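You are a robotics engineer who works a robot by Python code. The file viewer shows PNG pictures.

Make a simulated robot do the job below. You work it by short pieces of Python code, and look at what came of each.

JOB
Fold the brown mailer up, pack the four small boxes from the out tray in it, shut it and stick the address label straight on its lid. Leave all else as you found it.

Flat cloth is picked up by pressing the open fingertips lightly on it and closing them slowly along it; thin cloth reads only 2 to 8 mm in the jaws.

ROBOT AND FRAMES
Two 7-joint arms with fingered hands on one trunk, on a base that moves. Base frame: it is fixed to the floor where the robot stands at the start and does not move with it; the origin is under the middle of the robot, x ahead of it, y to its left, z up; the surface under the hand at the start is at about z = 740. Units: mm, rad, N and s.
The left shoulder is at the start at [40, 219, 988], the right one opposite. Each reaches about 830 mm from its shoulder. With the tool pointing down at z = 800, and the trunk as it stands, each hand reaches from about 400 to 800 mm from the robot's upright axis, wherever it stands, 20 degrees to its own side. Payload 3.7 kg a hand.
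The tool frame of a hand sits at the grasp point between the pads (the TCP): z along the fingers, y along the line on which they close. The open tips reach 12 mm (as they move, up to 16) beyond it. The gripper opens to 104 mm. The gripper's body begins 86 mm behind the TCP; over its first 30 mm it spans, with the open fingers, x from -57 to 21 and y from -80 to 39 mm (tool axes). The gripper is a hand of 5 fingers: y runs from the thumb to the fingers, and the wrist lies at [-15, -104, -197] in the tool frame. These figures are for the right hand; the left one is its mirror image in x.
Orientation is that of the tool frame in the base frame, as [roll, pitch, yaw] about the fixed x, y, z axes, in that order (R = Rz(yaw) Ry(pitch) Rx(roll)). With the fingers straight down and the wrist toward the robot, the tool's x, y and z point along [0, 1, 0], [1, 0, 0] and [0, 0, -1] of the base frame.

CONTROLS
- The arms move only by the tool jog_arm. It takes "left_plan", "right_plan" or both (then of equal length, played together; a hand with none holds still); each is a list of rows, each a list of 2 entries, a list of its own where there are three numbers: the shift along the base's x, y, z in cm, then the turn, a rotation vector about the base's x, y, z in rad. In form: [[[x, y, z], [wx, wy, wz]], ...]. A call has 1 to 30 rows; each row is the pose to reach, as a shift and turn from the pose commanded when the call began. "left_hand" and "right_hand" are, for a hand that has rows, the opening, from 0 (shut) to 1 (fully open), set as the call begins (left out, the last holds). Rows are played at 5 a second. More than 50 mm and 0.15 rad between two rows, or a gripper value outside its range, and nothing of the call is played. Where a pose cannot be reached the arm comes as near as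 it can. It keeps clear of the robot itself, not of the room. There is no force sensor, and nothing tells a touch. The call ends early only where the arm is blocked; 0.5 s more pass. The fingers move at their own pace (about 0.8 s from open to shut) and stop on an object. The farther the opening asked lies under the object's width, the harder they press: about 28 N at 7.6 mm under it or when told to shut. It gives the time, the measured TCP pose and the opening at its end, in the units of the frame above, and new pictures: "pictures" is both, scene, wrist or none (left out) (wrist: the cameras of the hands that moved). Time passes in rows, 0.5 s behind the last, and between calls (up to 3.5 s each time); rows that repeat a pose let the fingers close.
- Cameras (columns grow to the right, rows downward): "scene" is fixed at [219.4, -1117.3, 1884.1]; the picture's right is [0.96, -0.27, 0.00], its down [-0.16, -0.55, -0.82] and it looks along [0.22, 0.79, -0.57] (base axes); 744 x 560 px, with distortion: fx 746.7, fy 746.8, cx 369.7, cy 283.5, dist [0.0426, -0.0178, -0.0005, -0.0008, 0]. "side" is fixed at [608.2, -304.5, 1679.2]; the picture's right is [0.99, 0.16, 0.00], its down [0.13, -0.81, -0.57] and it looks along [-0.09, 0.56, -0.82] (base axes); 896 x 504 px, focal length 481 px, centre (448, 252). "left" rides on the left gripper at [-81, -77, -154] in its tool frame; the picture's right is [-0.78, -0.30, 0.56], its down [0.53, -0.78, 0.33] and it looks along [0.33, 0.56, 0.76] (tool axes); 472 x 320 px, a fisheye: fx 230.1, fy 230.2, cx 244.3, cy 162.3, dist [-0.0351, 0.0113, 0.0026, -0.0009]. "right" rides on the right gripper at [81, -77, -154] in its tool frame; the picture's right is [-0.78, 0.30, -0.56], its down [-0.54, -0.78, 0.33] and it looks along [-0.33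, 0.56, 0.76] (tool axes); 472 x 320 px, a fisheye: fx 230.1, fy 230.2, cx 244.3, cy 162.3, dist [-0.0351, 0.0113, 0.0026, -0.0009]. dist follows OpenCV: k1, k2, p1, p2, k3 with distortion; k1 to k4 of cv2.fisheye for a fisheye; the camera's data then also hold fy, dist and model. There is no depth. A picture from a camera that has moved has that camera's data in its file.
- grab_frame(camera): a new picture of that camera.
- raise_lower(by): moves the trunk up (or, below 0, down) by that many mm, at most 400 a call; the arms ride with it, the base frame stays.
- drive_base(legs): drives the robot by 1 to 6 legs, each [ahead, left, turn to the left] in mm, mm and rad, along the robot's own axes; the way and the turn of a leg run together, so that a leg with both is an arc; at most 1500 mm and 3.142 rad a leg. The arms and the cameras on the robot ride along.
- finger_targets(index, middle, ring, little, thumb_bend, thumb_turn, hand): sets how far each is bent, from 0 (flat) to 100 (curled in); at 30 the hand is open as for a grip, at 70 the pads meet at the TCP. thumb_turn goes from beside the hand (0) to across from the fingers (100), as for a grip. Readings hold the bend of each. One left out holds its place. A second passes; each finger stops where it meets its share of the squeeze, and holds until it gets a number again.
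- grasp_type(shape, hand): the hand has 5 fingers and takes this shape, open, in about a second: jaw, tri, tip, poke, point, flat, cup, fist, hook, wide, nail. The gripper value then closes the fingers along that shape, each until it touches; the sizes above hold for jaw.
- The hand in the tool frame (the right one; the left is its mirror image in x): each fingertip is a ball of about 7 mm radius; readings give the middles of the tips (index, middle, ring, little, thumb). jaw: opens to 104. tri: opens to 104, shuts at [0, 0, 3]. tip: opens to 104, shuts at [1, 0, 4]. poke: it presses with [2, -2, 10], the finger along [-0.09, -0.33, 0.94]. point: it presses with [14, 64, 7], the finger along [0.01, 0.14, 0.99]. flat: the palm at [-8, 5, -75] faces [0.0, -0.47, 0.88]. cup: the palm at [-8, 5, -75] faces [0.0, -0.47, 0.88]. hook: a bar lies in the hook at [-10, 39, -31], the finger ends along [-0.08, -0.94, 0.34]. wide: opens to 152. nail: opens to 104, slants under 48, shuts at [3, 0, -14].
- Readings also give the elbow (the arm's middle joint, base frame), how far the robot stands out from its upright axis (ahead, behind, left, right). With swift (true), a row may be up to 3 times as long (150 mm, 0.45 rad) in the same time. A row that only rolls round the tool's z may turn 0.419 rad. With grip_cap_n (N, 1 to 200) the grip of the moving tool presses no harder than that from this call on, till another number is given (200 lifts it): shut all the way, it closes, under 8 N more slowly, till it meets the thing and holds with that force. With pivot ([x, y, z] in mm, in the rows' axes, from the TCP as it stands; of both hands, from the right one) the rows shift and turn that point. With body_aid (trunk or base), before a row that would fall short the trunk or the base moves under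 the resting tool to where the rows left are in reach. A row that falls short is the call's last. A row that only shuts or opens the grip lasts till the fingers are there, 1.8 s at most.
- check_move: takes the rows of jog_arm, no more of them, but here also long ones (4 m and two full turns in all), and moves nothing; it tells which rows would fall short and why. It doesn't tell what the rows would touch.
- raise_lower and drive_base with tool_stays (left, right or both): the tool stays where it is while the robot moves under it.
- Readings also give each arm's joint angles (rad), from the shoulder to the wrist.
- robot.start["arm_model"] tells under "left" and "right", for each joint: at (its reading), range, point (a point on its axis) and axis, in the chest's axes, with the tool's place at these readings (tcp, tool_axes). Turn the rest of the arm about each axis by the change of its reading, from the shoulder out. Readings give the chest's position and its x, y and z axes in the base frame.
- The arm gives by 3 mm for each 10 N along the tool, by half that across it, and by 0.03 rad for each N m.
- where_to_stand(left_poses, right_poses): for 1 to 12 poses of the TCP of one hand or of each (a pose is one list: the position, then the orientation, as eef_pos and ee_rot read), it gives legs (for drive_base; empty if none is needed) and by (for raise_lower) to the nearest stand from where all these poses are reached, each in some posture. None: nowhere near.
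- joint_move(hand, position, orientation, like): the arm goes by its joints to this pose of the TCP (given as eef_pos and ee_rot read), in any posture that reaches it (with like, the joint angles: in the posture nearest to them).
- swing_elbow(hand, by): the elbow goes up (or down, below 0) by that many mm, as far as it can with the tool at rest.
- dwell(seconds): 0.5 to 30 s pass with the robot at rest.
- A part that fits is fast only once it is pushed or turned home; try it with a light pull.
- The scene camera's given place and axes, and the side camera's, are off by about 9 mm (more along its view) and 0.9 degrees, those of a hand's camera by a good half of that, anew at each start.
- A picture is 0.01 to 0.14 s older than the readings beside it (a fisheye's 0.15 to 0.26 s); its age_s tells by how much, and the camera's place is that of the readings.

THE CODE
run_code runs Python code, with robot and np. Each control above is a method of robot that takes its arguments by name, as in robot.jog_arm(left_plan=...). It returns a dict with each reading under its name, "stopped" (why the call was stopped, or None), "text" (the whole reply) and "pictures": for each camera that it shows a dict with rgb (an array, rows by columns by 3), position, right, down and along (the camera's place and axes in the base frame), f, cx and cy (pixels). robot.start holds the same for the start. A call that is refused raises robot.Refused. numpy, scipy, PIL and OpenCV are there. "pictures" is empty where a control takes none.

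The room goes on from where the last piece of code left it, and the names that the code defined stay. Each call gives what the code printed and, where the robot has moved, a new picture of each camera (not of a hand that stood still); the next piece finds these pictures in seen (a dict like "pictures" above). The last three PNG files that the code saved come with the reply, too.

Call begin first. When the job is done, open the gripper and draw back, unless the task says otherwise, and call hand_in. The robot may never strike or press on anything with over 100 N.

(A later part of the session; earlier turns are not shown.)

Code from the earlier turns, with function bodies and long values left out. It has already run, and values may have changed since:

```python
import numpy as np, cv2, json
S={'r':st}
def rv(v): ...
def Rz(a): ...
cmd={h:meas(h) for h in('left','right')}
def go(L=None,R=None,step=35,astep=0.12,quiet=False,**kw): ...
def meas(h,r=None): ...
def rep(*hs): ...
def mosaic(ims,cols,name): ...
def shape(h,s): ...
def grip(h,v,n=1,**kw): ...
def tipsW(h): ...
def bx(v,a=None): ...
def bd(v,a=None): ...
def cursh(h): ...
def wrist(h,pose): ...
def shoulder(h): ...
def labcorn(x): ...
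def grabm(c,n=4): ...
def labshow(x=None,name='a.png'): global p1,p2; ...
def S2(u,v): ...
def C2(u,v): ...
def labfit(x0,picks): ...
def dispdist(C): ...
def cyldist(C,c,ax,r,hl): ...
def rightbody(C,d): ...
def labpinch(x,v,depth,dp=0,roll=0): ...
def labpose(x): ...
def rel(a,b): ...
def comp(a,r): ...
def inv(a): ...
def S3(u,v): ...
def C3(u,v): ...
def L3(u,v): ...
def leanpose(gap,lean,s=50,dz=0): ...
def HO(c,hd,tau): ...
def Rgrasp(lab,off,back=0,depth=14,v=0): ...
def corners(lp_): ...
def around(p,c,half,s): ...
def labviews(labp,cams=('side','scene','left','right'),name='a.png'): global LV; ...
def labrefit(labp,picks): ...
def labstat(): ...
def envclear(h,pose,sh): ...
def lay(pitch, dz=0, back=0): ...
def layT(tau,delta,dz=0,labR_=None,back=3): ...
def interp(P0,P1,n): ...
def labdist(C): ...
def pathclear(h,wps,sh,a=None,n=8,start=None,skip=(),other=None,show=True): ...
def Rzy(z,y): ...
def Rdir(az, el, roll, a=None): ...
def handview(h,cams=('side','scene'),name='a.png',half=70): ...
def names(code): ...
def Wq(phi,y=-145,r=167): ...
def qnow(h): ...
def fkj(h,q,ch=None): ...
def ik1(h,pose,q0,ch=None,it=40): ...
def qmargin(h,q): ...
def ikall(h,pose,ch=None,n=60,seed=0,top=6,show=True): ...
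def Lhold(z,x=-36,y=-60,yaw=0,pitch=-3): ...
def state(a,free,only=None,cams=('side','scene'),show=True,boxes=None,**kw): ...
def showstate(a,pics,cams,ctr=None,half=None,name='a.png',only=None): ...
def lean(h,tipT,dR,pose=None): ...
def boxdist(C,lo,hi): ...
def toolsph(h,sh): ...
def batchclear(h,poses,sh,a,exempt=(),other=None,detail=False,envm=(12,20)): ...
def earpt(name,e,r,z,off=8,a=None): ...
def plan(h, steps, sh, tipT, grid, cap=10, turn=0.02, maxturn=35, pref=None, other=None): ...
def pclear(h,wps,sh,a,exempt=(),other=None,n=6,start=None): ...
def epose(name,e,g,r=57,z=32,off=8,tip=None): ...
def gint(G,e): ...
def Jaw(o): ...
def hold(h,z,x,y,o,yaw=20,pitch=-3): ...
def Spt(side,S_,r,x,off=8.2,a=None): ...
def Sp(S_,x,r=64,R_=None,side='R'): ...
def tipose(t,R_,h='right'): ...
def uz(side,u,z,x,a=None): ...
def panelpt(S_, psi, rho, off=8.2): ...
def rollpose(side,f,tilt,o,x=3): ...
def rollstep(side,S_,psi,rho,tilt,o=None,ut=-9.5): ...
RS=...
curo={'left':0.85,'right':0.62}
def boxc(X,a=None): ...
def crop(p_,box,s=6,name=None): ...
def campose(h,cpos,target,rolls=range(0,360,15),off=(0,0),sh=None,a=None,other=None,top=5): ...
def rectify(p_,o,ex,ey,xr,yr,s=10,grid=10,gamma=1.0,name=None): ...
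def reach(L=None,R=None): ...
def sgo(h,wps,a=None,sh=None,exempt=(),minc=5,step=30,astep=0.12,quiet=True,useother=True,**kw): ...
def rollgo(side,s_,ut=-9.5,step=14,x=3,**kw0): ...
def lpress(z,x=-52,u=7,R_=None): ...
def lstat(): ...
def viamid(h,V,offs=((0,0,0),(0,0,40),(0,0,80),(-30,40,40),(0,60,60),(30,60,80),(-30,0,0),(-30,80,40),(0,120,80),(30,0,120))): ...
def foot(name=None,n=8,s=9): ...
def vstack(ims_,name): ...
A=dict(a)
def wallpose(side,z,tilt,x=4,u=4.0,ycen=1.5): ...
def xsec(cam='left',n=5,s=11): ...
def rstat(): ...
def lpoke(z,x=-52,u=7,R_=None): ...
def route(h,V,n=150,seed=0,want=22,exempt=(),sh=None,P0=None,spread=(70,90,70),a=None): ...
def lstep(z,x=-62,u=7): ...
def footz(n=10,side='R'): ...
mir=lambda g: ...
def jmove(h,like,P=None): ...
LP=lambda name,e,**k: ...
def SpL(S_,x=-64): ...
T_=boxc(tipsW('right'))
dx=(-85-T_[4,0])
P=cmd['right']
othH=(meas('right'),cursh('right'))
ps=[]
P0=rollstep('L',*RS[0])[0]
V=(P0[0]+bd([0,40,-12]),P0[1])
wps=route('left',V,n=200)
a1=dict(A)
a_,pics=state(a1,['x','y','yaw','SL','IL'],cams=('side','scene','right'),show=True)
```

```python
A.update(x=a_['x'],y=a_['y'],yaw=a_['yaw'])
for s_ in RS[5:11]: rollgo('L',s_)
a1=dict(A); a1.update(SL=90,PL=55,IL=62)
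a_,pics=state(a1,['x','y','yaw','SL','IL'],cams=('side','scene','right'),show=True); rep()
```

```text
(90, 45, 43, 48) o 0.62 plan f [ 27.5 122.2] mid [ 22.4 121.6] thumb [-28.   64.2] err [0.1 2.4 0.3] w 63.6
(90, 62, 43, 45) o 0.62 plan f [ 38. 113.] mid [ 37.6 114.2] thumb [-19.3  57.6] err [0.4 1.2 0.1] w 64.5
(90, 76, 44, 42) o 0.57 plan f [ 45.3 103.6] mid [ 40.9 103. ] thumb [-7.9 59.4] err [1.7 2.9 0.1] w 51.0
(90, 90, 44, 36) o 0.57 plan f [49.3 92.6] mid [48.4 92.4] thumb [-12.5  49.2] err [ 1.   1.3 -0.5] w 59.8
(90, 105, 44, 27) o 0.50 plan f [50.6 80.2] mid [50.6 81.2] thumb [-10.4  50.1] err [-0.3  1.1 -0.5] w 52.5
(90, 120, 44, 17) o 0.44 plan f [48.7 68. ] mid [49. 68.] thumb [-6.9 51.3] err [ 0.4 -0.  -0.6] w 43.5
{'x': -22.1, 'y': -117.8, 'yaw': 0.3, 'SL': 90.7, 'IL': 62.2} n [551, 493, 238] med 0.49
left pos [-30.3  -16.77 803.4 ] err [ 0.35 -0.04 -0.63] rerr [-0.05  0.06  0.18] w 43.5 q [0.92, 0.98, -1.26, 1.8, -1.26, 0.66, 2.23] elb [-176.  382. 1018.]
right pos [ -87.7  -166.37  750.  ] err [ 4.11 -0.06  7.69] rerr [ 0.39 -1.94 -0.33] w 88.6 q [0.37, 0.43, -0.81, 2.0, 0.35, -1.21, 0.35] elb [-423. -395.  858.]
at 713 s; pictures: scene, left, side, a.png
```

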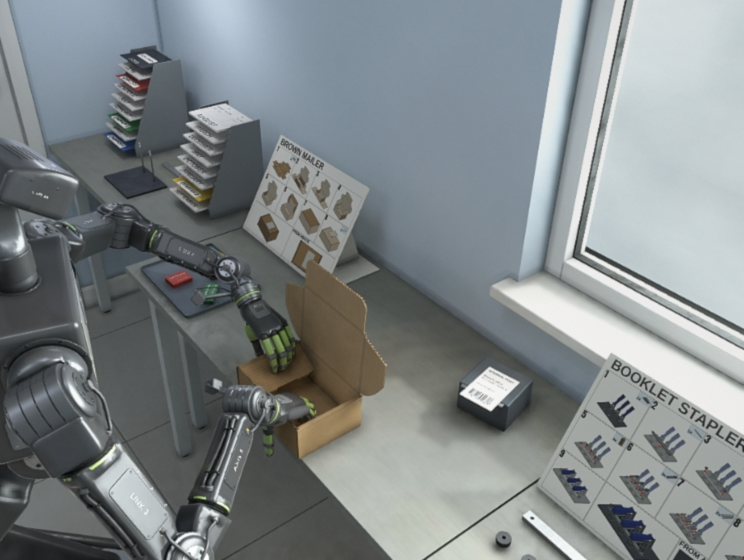

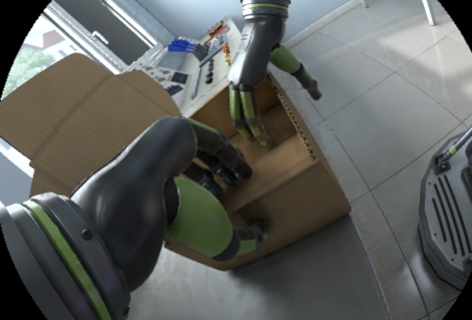

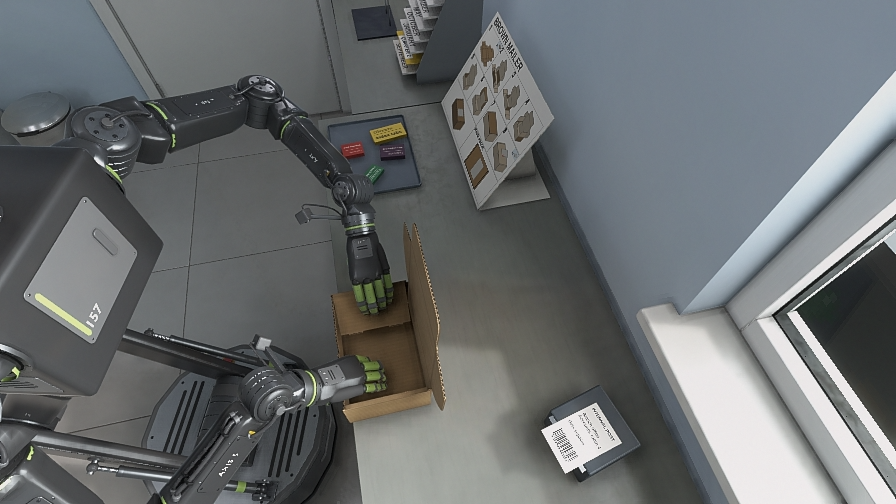

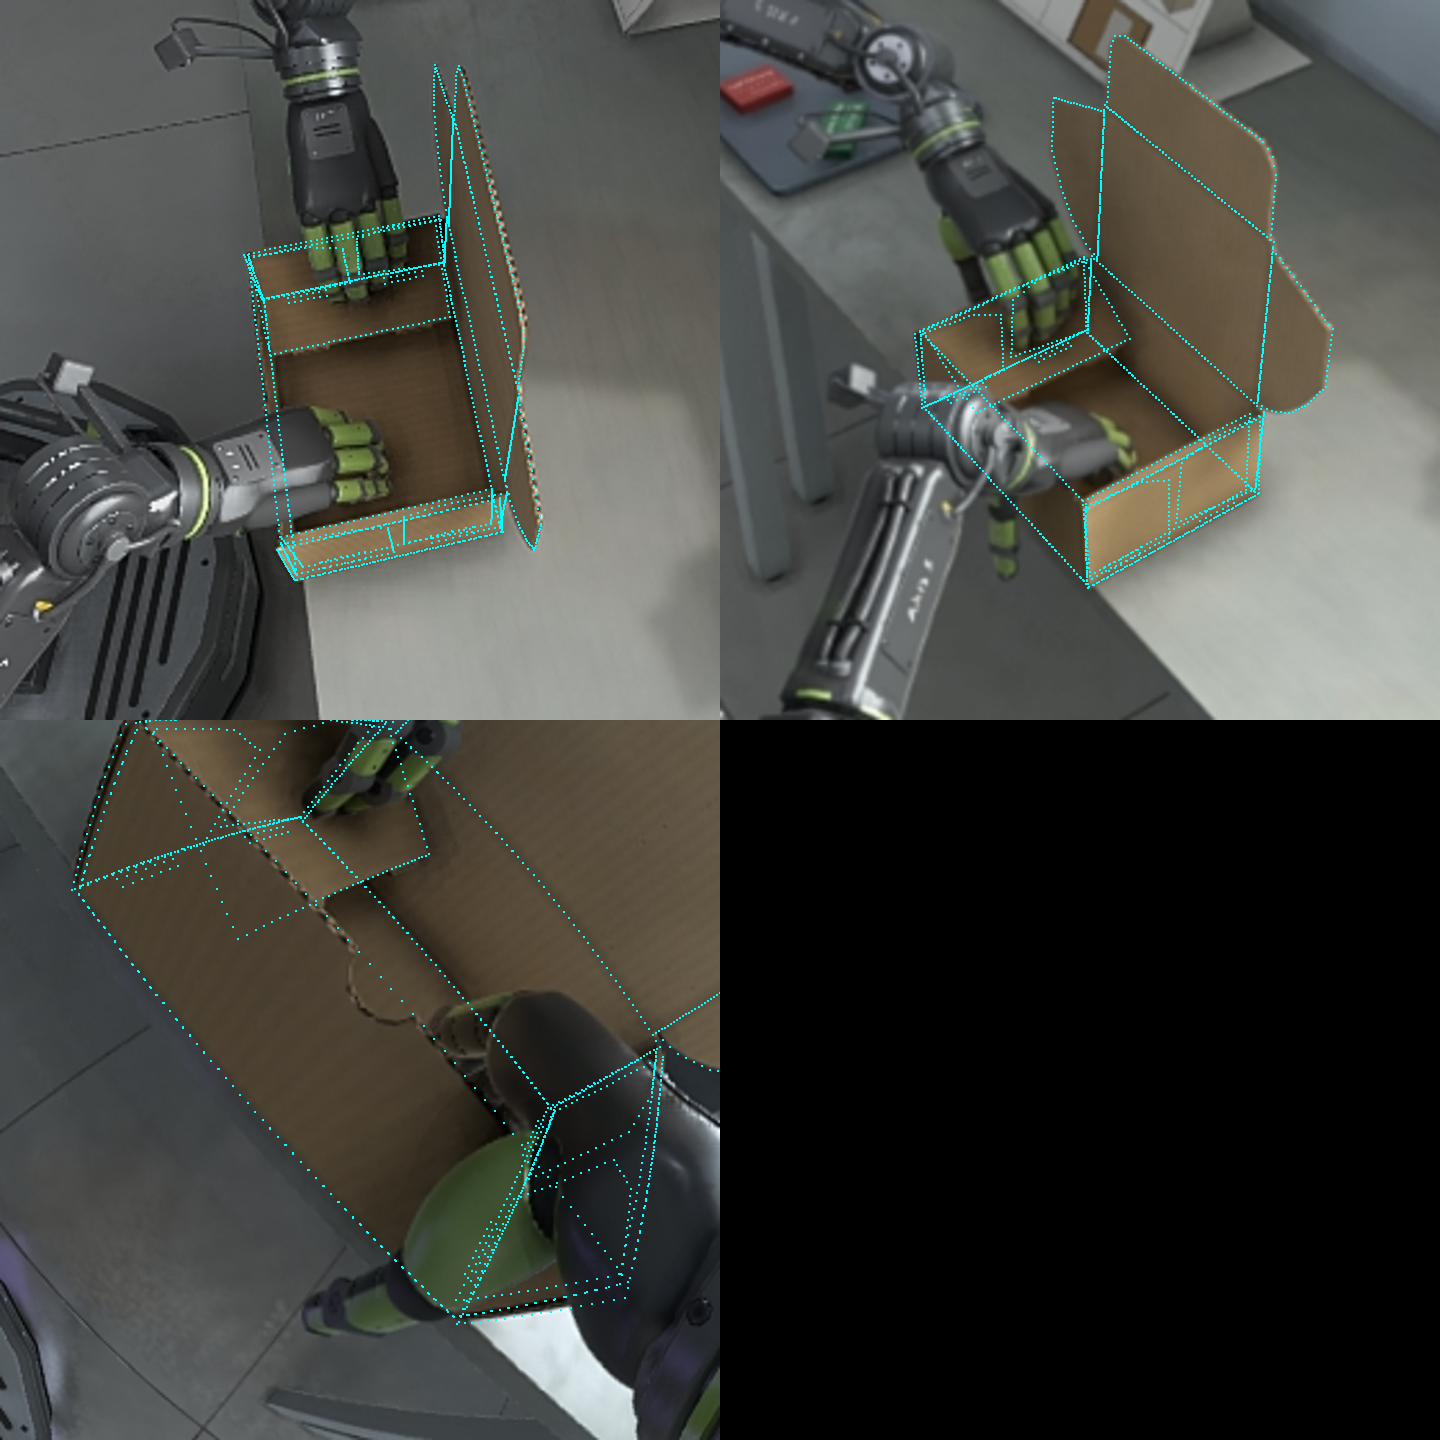

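```python
RS2=[(90,135,46,8,None),(90,150,48,2,None),(90,165,50,0,None),(90,180,52,0,None)]
print(reach(L=[rollstep('L',*s_)[0] for s_ in RS2]+[wallpose('L',22,0)]))
for s_ in RS2: rollgo('L',s_)
grip('left',0,n=4,grip_cap_n=14); curo['left']=0
def wstat(h):
    T_=boxc(tipsW(h)); T_[:,1]=118.3-abs(T_[:,1])
    print('mid',T_[1].round(1),'idx',T_[0].round(1),'thumb',T_[4].round(1),'err',((meas(h)[0]-cmd[h][0])@Rz(A['yaw'])).round(1),'w',S['r'][h+'_grip_width'])
wstat('left')
a1=dict(A); a1.update(SL=90,PL=70,IL=110)
a_,pics=state(a1,['x','y','yaw'],cams=('side','scene','right'),show=True); rep()
```

```text
True
(90, 135, 46, 8) o 0.39 plan f [45.3 55.2] mid [44.3 56.3] thumb [-7.1 51.4] err [0.2 1.  0.8] w 37.6
(90, 150, 48, 2) o 0.32 plan f [38.3 43.6] mid [37.7 43.1] thumb [-8.3 43.6] err [ 1.3  1.6 -0.4] w 32.9
(90, 165, 50, 0) o 0.22 plan f [28.3 33.9] mid [27.1 37. ] thumb [-6.1 37.8] err [-0.8  1.6  2.2] w 26.0
(90, 180, 52, 0) o 0.10 plan f [15.7 27.1] mid [25.7 36.4] thumb [-7.3 38. ] err [-0.1 -3.3  8.2] w 24.1
mid [ 2.3 25.7 36.7] idx [-14.3  25.1  35.4] thumb [-8.3 -6.9 37.3] err [ 0.  -3.3  7.9] w 23.7
{'x': -22.2, 'y': -117.2, 'yaw': 0.3} n [572, 511, 256] med 0.51
left pos [-30.71  -4.73 780.  ] err [ 0.03 -3.32  7.9 ] rerr [-0.61 -0.18  0.06] w 23.7 q [1.08, 0.9, -1.41, 1.79, -1.58, 0.83, 2.58] elb [-148.  358. 1031.]
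right pos [ -88.92 -168.57  749.9 ] err [ 2.89 -2.27  7.59] rerr [ 0.5  -1.9  -0.05] w 88.6 q [0.37, 0.43, -0.81, 2.0, 0.35, -1.21, 0.35] elb [-422. -391.  859.]
at 717 s; pictures: scene, left, side, a.png
```

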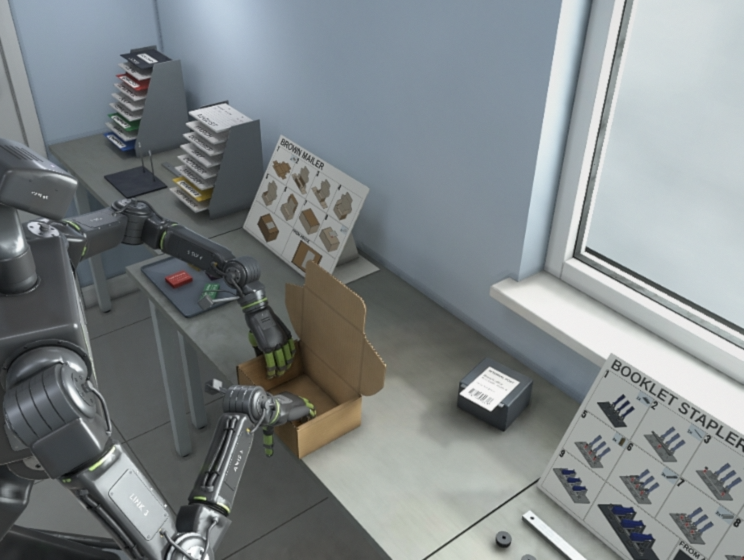

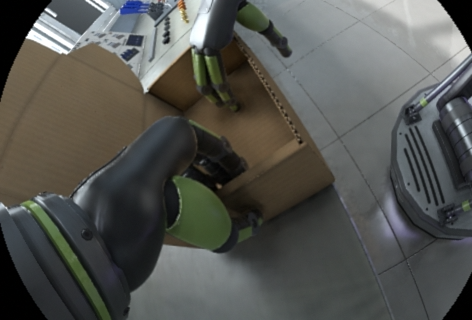

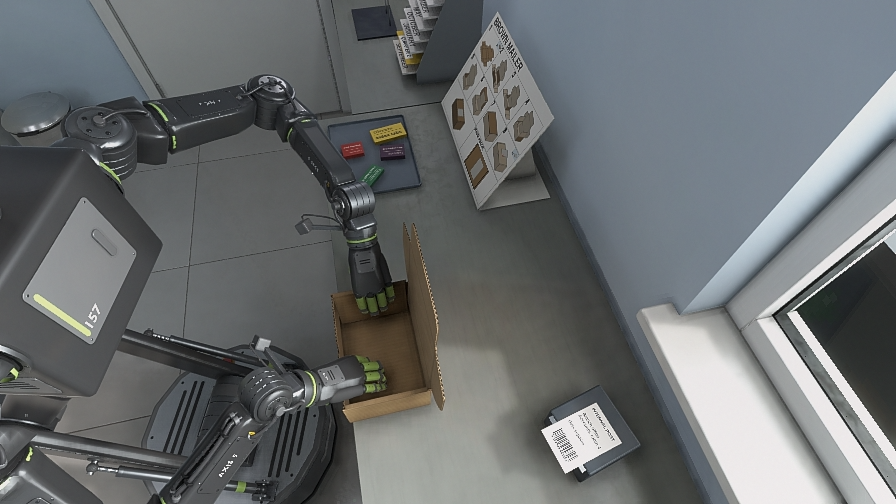

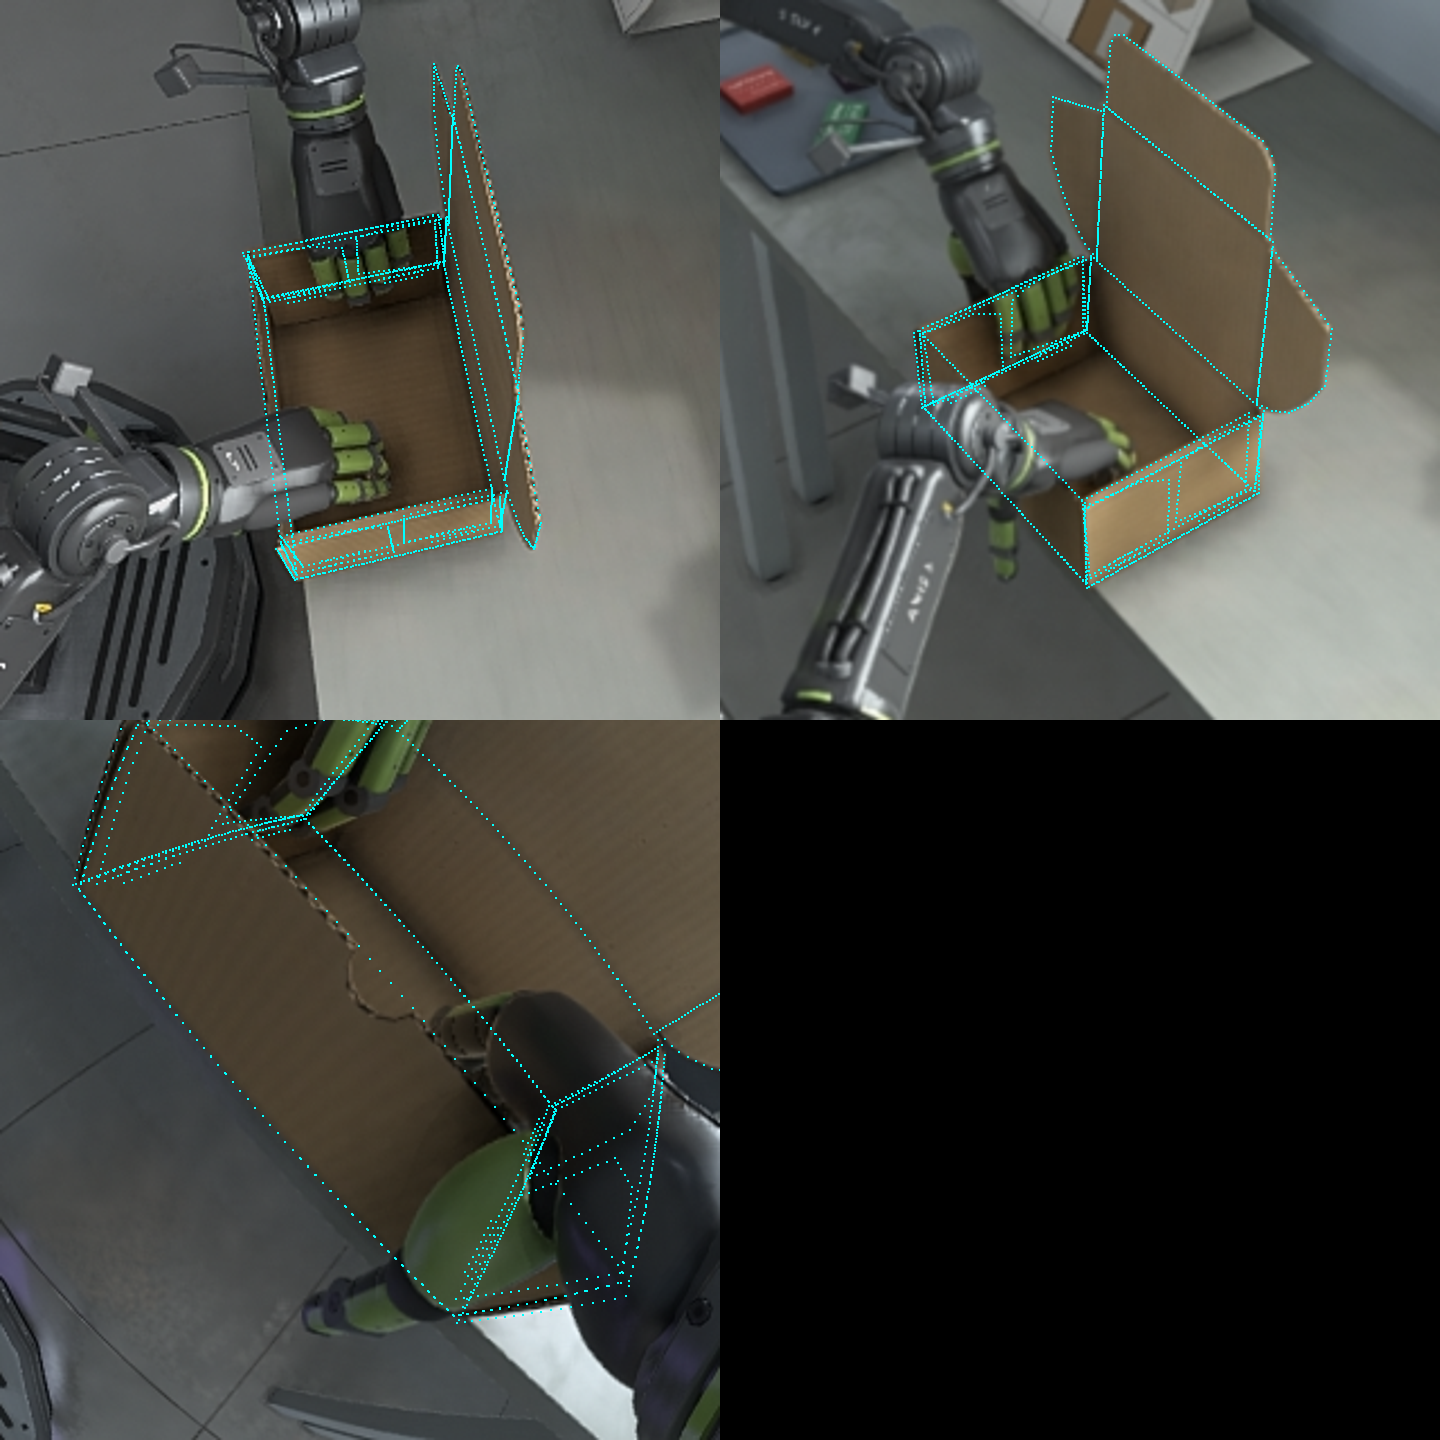

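```python
P=cmd['left']
go(L=[(P[0]+np.array([0,-2,8.]),P[1])],quiet=True,step=4); wstat('left')
grip('left',0,n=4,grip_cap_n=20); wstat('left')
P=cmd['left']
go(L=[(P[0]+np.array([0,0,3.]),P[1])]*3,quiet=True,step=4); wstat('left')
```

```text
mid [ 3.7 25.9 39. ] idx [-12.2  24.9  38.2] thumb [-6.9 -6.4 41. ] err [ 1.3 -1.5  2.4] w 23.7
mid [ 4.6 25.3 38.8] idx [-13.1  23.6  38.1] thumb [-8.  -6.7 40. ] err [ 1.5 -1.7  2.6] w 21.6
mid [ 4.5 25.3 39. ] idx [-13.2  23.7  38.2] thumb [-8.1 -6.6 40.2] err [ 1.4 -1.8 -0.2] w 21.3
at 720 s; pictures: scene, side
```

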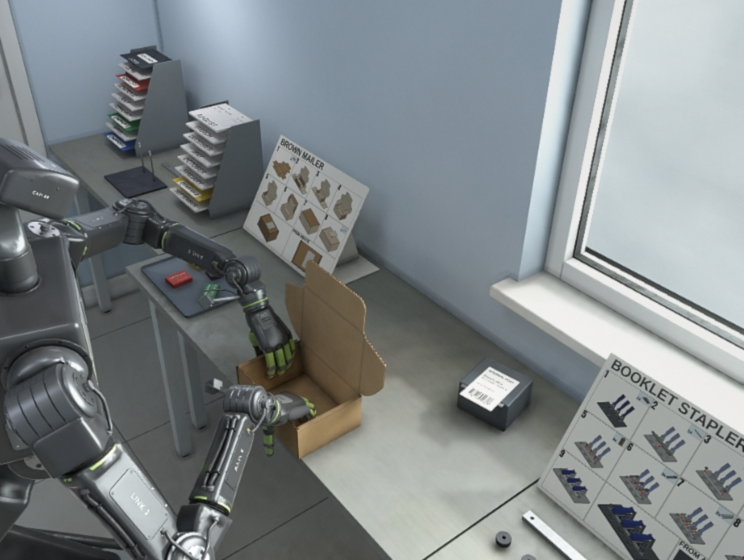

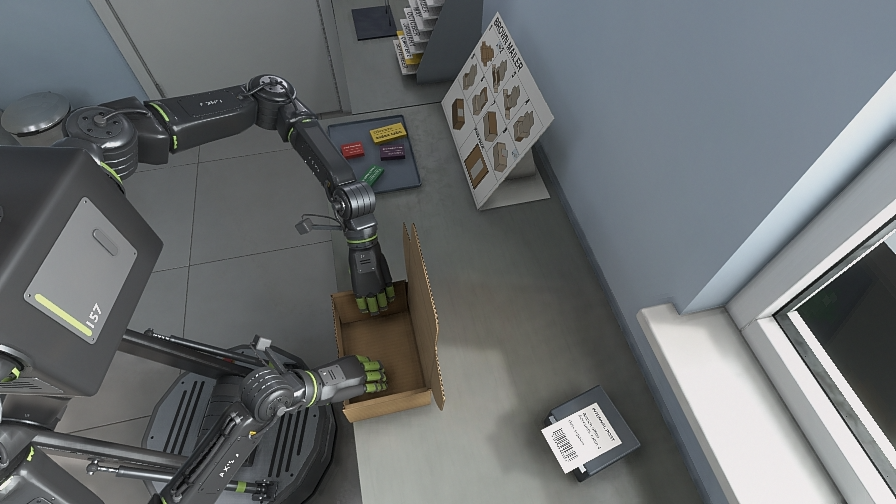

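```python
pl=grabm('left',10); pr=grabm('right',10); ps_=grabm('side',10)
g=lambda im,ga=0.55: im.point(lambda v:int(255*(v/255)**ga))
i1=g(crop(pl,(200,90,350,240),s=5)); i2=g(crop(pr,(40,0,260,130),s=4)); i3=g(crop(ps_,(320,275,430,345),s=8))
mosaic([i1,i2,i3],2,'z.png')
```

```text
at 720 s; pictures: z.png
```

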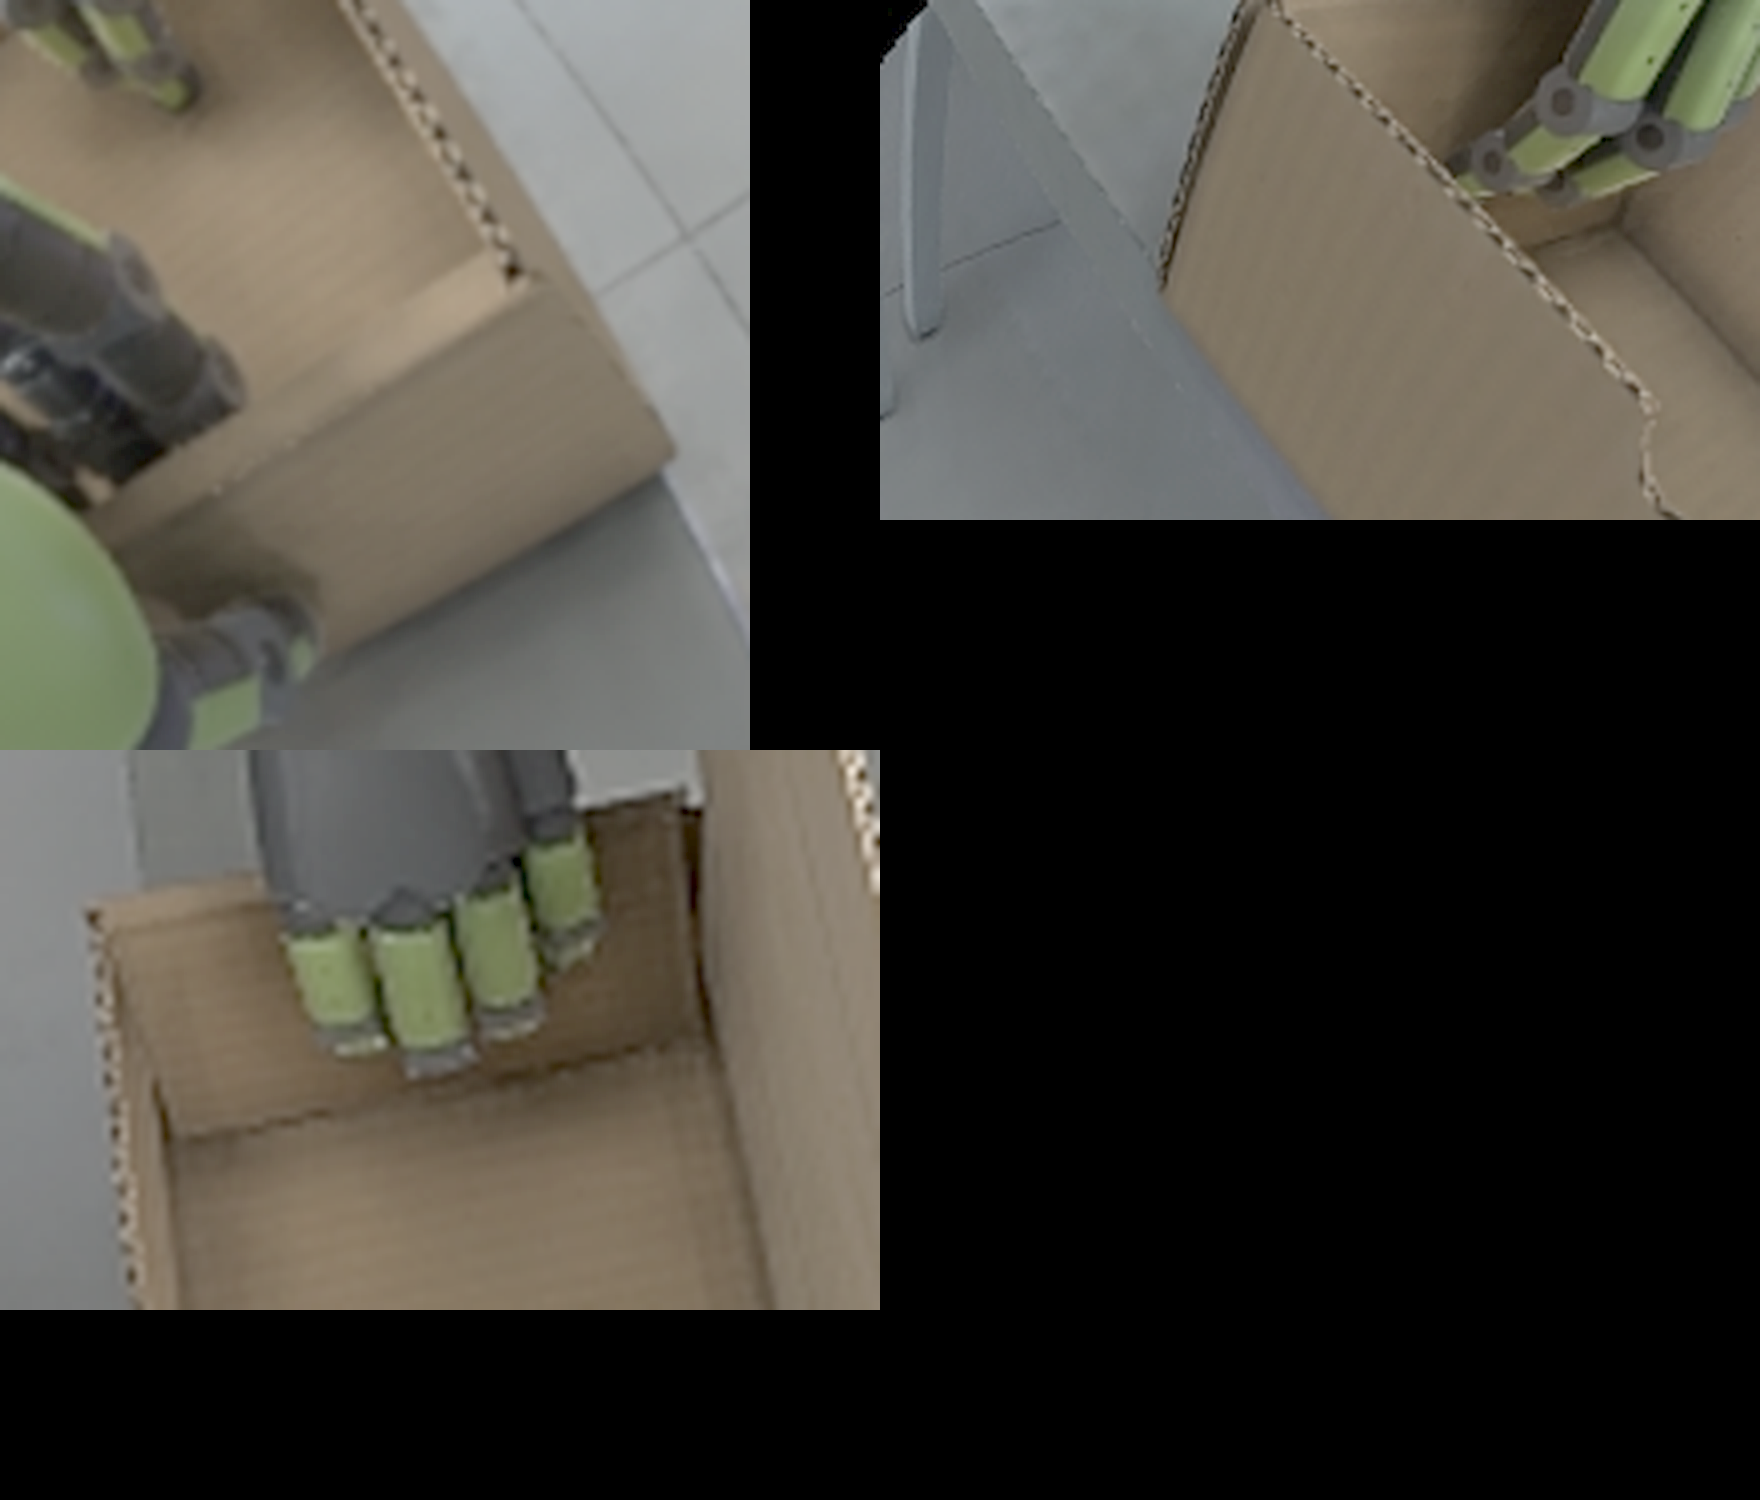

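```python
grip('left',0,n=3,grip_cap_n=6); wstat('left')
P=cmd['left']
print(batchclear('left',[(P[0]+np.array([0,-2,-21.]),P[1])],cursh('left'),dict(A,SL=90,PL=88,IL=76),[('IL',k) for k in('idx3','mid3','ring3','lit3')]+[(k,'th3') for k in ('SL','FEL','BEL')],None,True))
go(L=[(P[0]+np.array([0,-2,-21.]),P[1])],quiet=True,step=5); wstat('left')
grip('left',0,n=5,grip_cap_n=200); wstat('left')
for k in range(3):
    P=cmd['left']; go(L=[(P[0]+np.array([0,0,3.]),P[1])]*2,quiet=True); wstat('left')
```

```text
mid [ 4.3 25.6 39.1] idx [-12.9  25.4  37.6] thumb [-7.  -7.9 39.2] err [ 1.1 -2.  -0.1] w 22.3
(array([-1.74]), array(['IL-idx2'], dtype=object))
mid [ 3.3 29.4 25.6] idx [-12.3  29.7  24.1] thumb [-8.1 -7.  25.1] err [ 0.1 -3.8  7.2] w 23.7
mid [ 3.5 25.1 26.8] idx [-13.8  25.6  25.4] thumb [-7.2 -5.8 26. ] err [ 0.6 -1.4  6.8] w 21.3
mid [ 4.1 24.5 27.9] idx [-13.2  25.   26.5] thumb [-7.1 -6.2 27.6] err [ 1.2 -0.8  5. ] w 21.0
mid [ 3.5 22.2 27.4] idx [-12.7  21.   25.1] thumb [-7.1 -7.  26.8] err [0.6 1.4 1.6] w 20.1
mid [ 2.6 20.8 27.5] idx [-15.1  19.5  25.7] thumb [-7.1 -6.5 26.2] err [ 0.2  1.5 -2. ] w 17.6
at 725 s; pictures: scene, left, side
```

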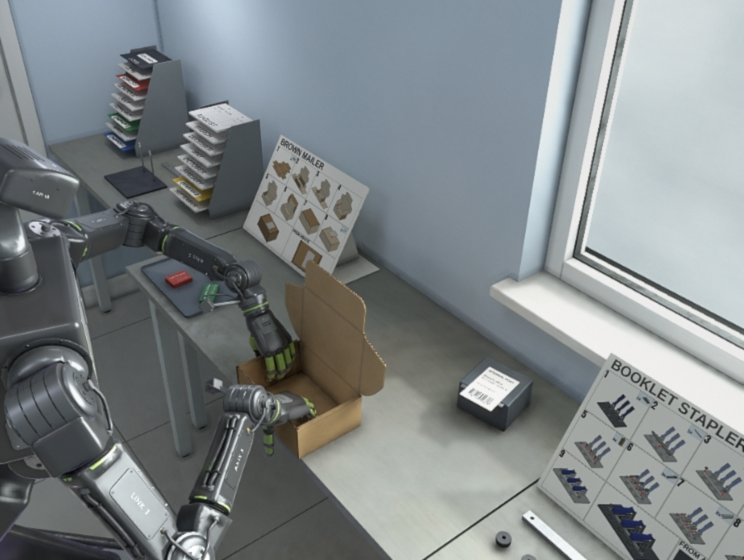

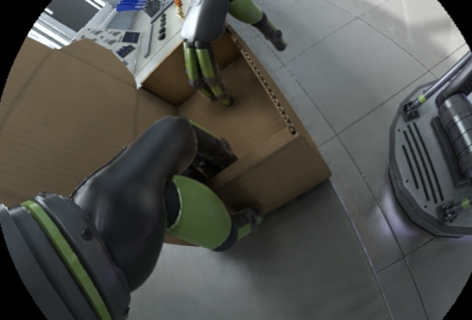

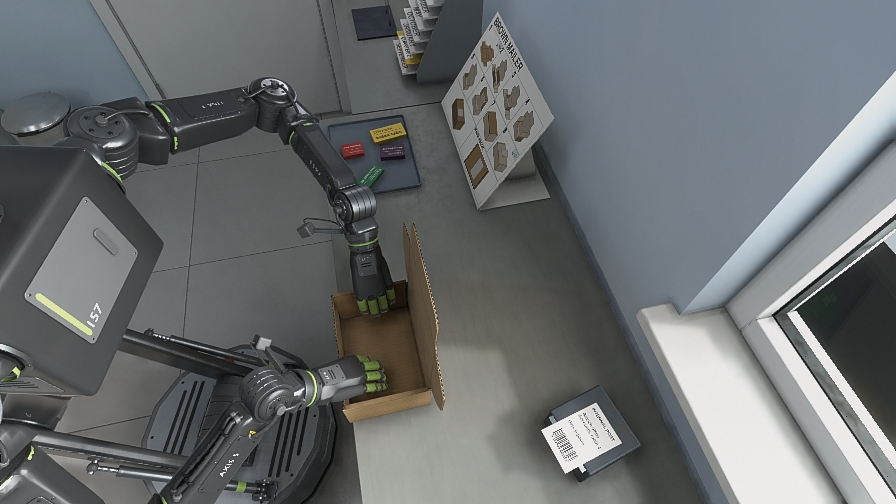

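```python
for k in range(3):
    P=cmd['left']; th=S['r']['left_fingertips'][4]
    dR=rv(np.radians(-4)*bd([1,0,0]))
    Q=lean('left',np.array(th),dR); Q=(Q[0]+bd([0,1.5,0.3]),Q[1])
    go(L=[Q]*3,quiet=True); wstat('left')
print(np.degrees(np.arcsin(cmd['left'][1][1,2])))
```

```text
mid [ 2.6 13.4 26.1] idx [-12.6  12.3  26.7] thumb [-8.7 -5.1 26.5] err [-0.7  3.6 -3.4] w 11.5
mid [ 3.1 14.3 27.2] idx [-14.6  13.4  26.8] thumb [-8.9 -5.5 25.8] err [ 0.   1.3 -3.9] w 10.4
mid [ 3.9 12.7 31.4] idx [-13.8  11.7  31.1] thumb [-8.  -7.1 28.7] err [ 0.8  1.3 -1.3] w 9.9
-11.99983371026401
at 728 s; pictures: scene, left, side
```

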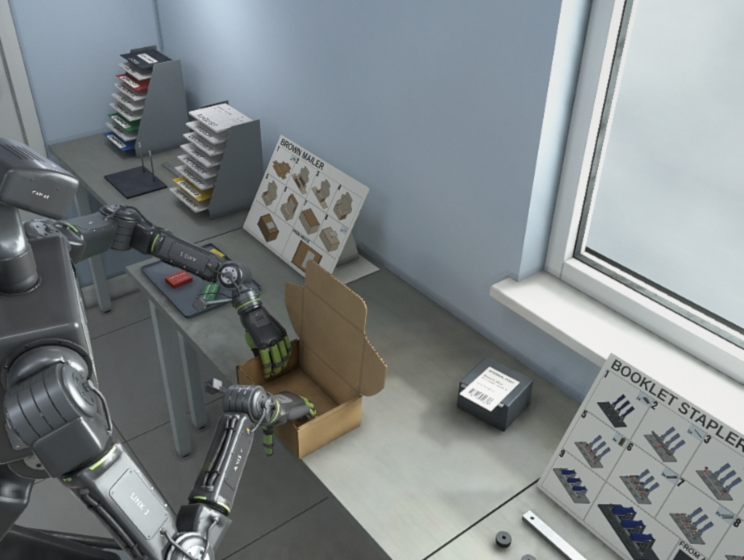

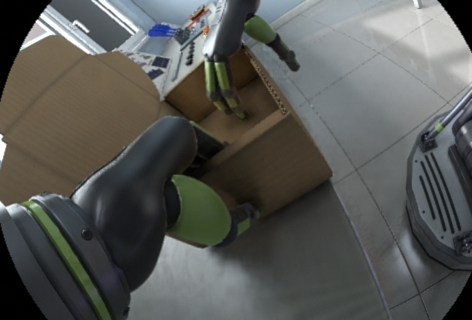

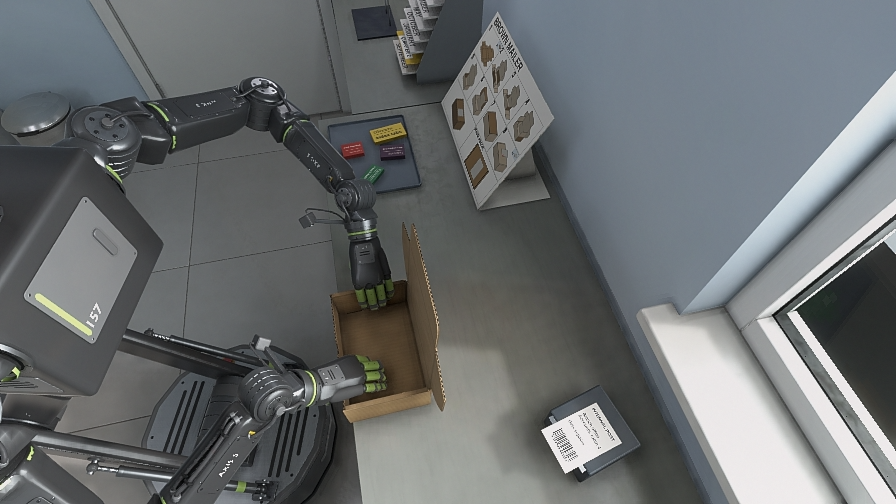

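```python
for k in range(3):
    th=S['r']['left_fingertips'][4]
    Q=lean('left',np.array(th),rv(np.radians(4)*bd([1,0,0]))); Q=(Q[0]+bd([0,0,-3.5]),Q[1])
    go(L=[Q]*2,quiet=True); wstat('left')
P=cmd['left']; go(L=[(P[0]+np.array([0,0,-3.]),P[1])]*2,quiet=True); wstat('left')
def footL(n=8):
    return rectify(grabm('side',n),bx([0,118.3,1.25]),bd([1,0,0]),bd([0,1,0]),(-85,85),(-30,10),s=6,gamma=0.5,grid=10)
ims=[footL()]
for c_ in (14,6,2):
    grip('left',0,n=3,grip_cap_n=c_); wstat('left'); ims.append(footL())
vstack(ims,'t.png')
```

```text
mid [ 3.8 13.4 28.6] idx [-13.3  12.8  27.9] thumb [-7.5 -6.1 26.9] err [1.3 0.3 0.4] w 10.0
mid [ 5.9 13.2 28.6] idx [-12.9  12.9  27.1] thumb [-7.5 -6.8 26.8] err [1.7 0.3 4.3] w 10.3
mid [ 5.1 13.5 27.5] idx [-13.7  11.9  26.2] thumb [-7.5 -5.9 26.5] err [ 1.9 -0.1  8. ] w 10.4
mid [ 4.4 13.5 26.7] idx [-14.4  12.   25.4] thumb [-8.3 -5.9 25.7] err [ 1.1 -0.1 10.2] w 10.5
mid [ 2.8 13.2 24.3] idx [-12.7  13.2  23.4] thumb [-7.3 -6.9 23.2] err [ 1.7 -0.2  7.9] w 13.4
mid [ 4.8 14.6 21.2] idx [-12.2  13.1  21.4] thumb [-5.6 -8.  20.8] err [ 2.1 -0.1  5.9] w 12.3
mid [ 2.3 13.2 13.7] idx [-14.9  12.4  13.9] thumb [-9.2 -9.3 15.6] err [-0.8  1.7  0.3] w 10.4
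at 735 s; pictures: scene, left, side, t.png
```

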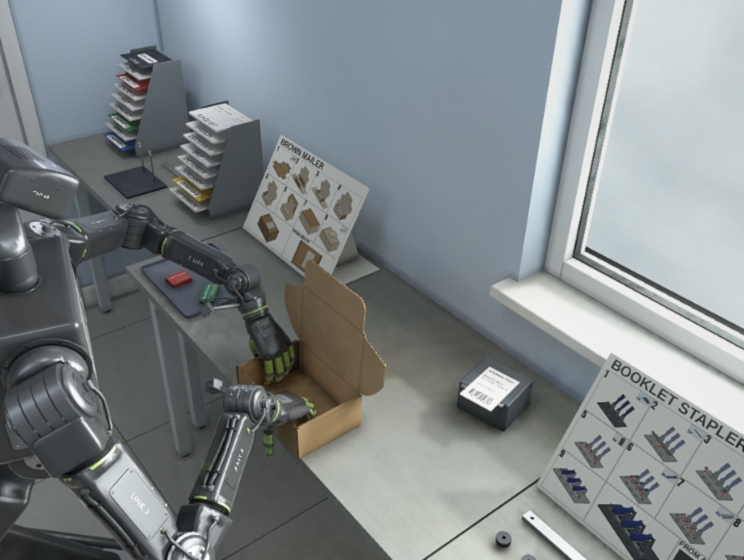

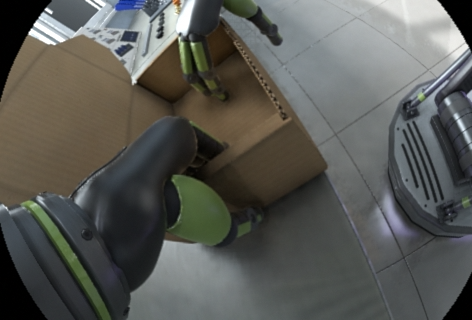

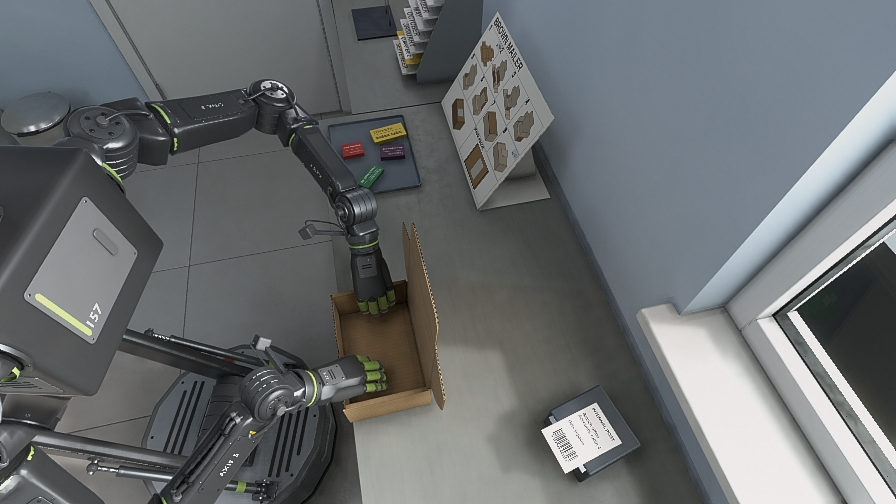

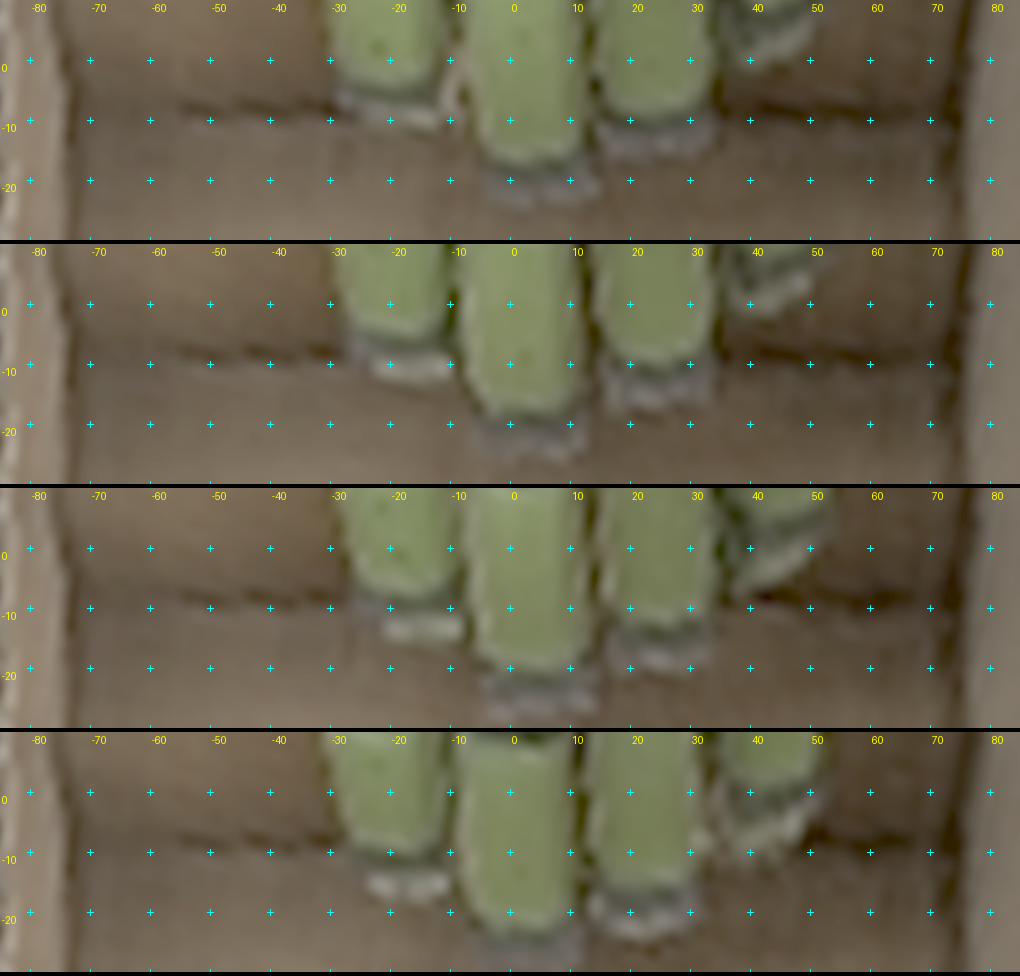

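```python
grip('left',0.16,n=4,grip_cap_n=200); wstat('left'); ims=[footL()]
grip('left',0.4,n=4); curo['left']=0.4; wstat('left')
A.update(SL=90,PL=88,IL=92)
P=cmd['left']; go(L=[(P[0]+np.array([0,0,110.]),P[1])],quiet=True,step=20); rep('left')
ims.append(footL(12)); vstack(ims,'t.png')
a_,pics=state(A,['x','y','yaw','F','B'],cams=('side','scene'),show=True); A.update(a_)
```

```text
mid [ 2.  16.4 13.2] idx [-14.6  16.1  13.5] thumb [ -8.6 -14.7  15. ] err [-0.8  1.8 -0.1] w 18.4
mid [ 1.9 28.  13.2] idx [-14.7  29.3  13.3] thumb [ -9.5 -28.2  15. ] err [-0.8  1.8 -0.1] w 42.4
left pos [-31.16   0.52 868.5 ] err [-0.4   1.44 -0.11] rerr [-0.09  0.29  0.12] w 42.4 q [1.24, 0.96, -1.35, 1.89, -1.48, 0.99, 2.67] elb [-146.  367. 1066.]
{'x': -22.4, 'y': -117.4, 'yaw': 0.5, 'F': 91.2, 'B': 85.0} n [610, 534] med 0.48
at 740 s; pictures: scene, left, side, t.png, a.png
```

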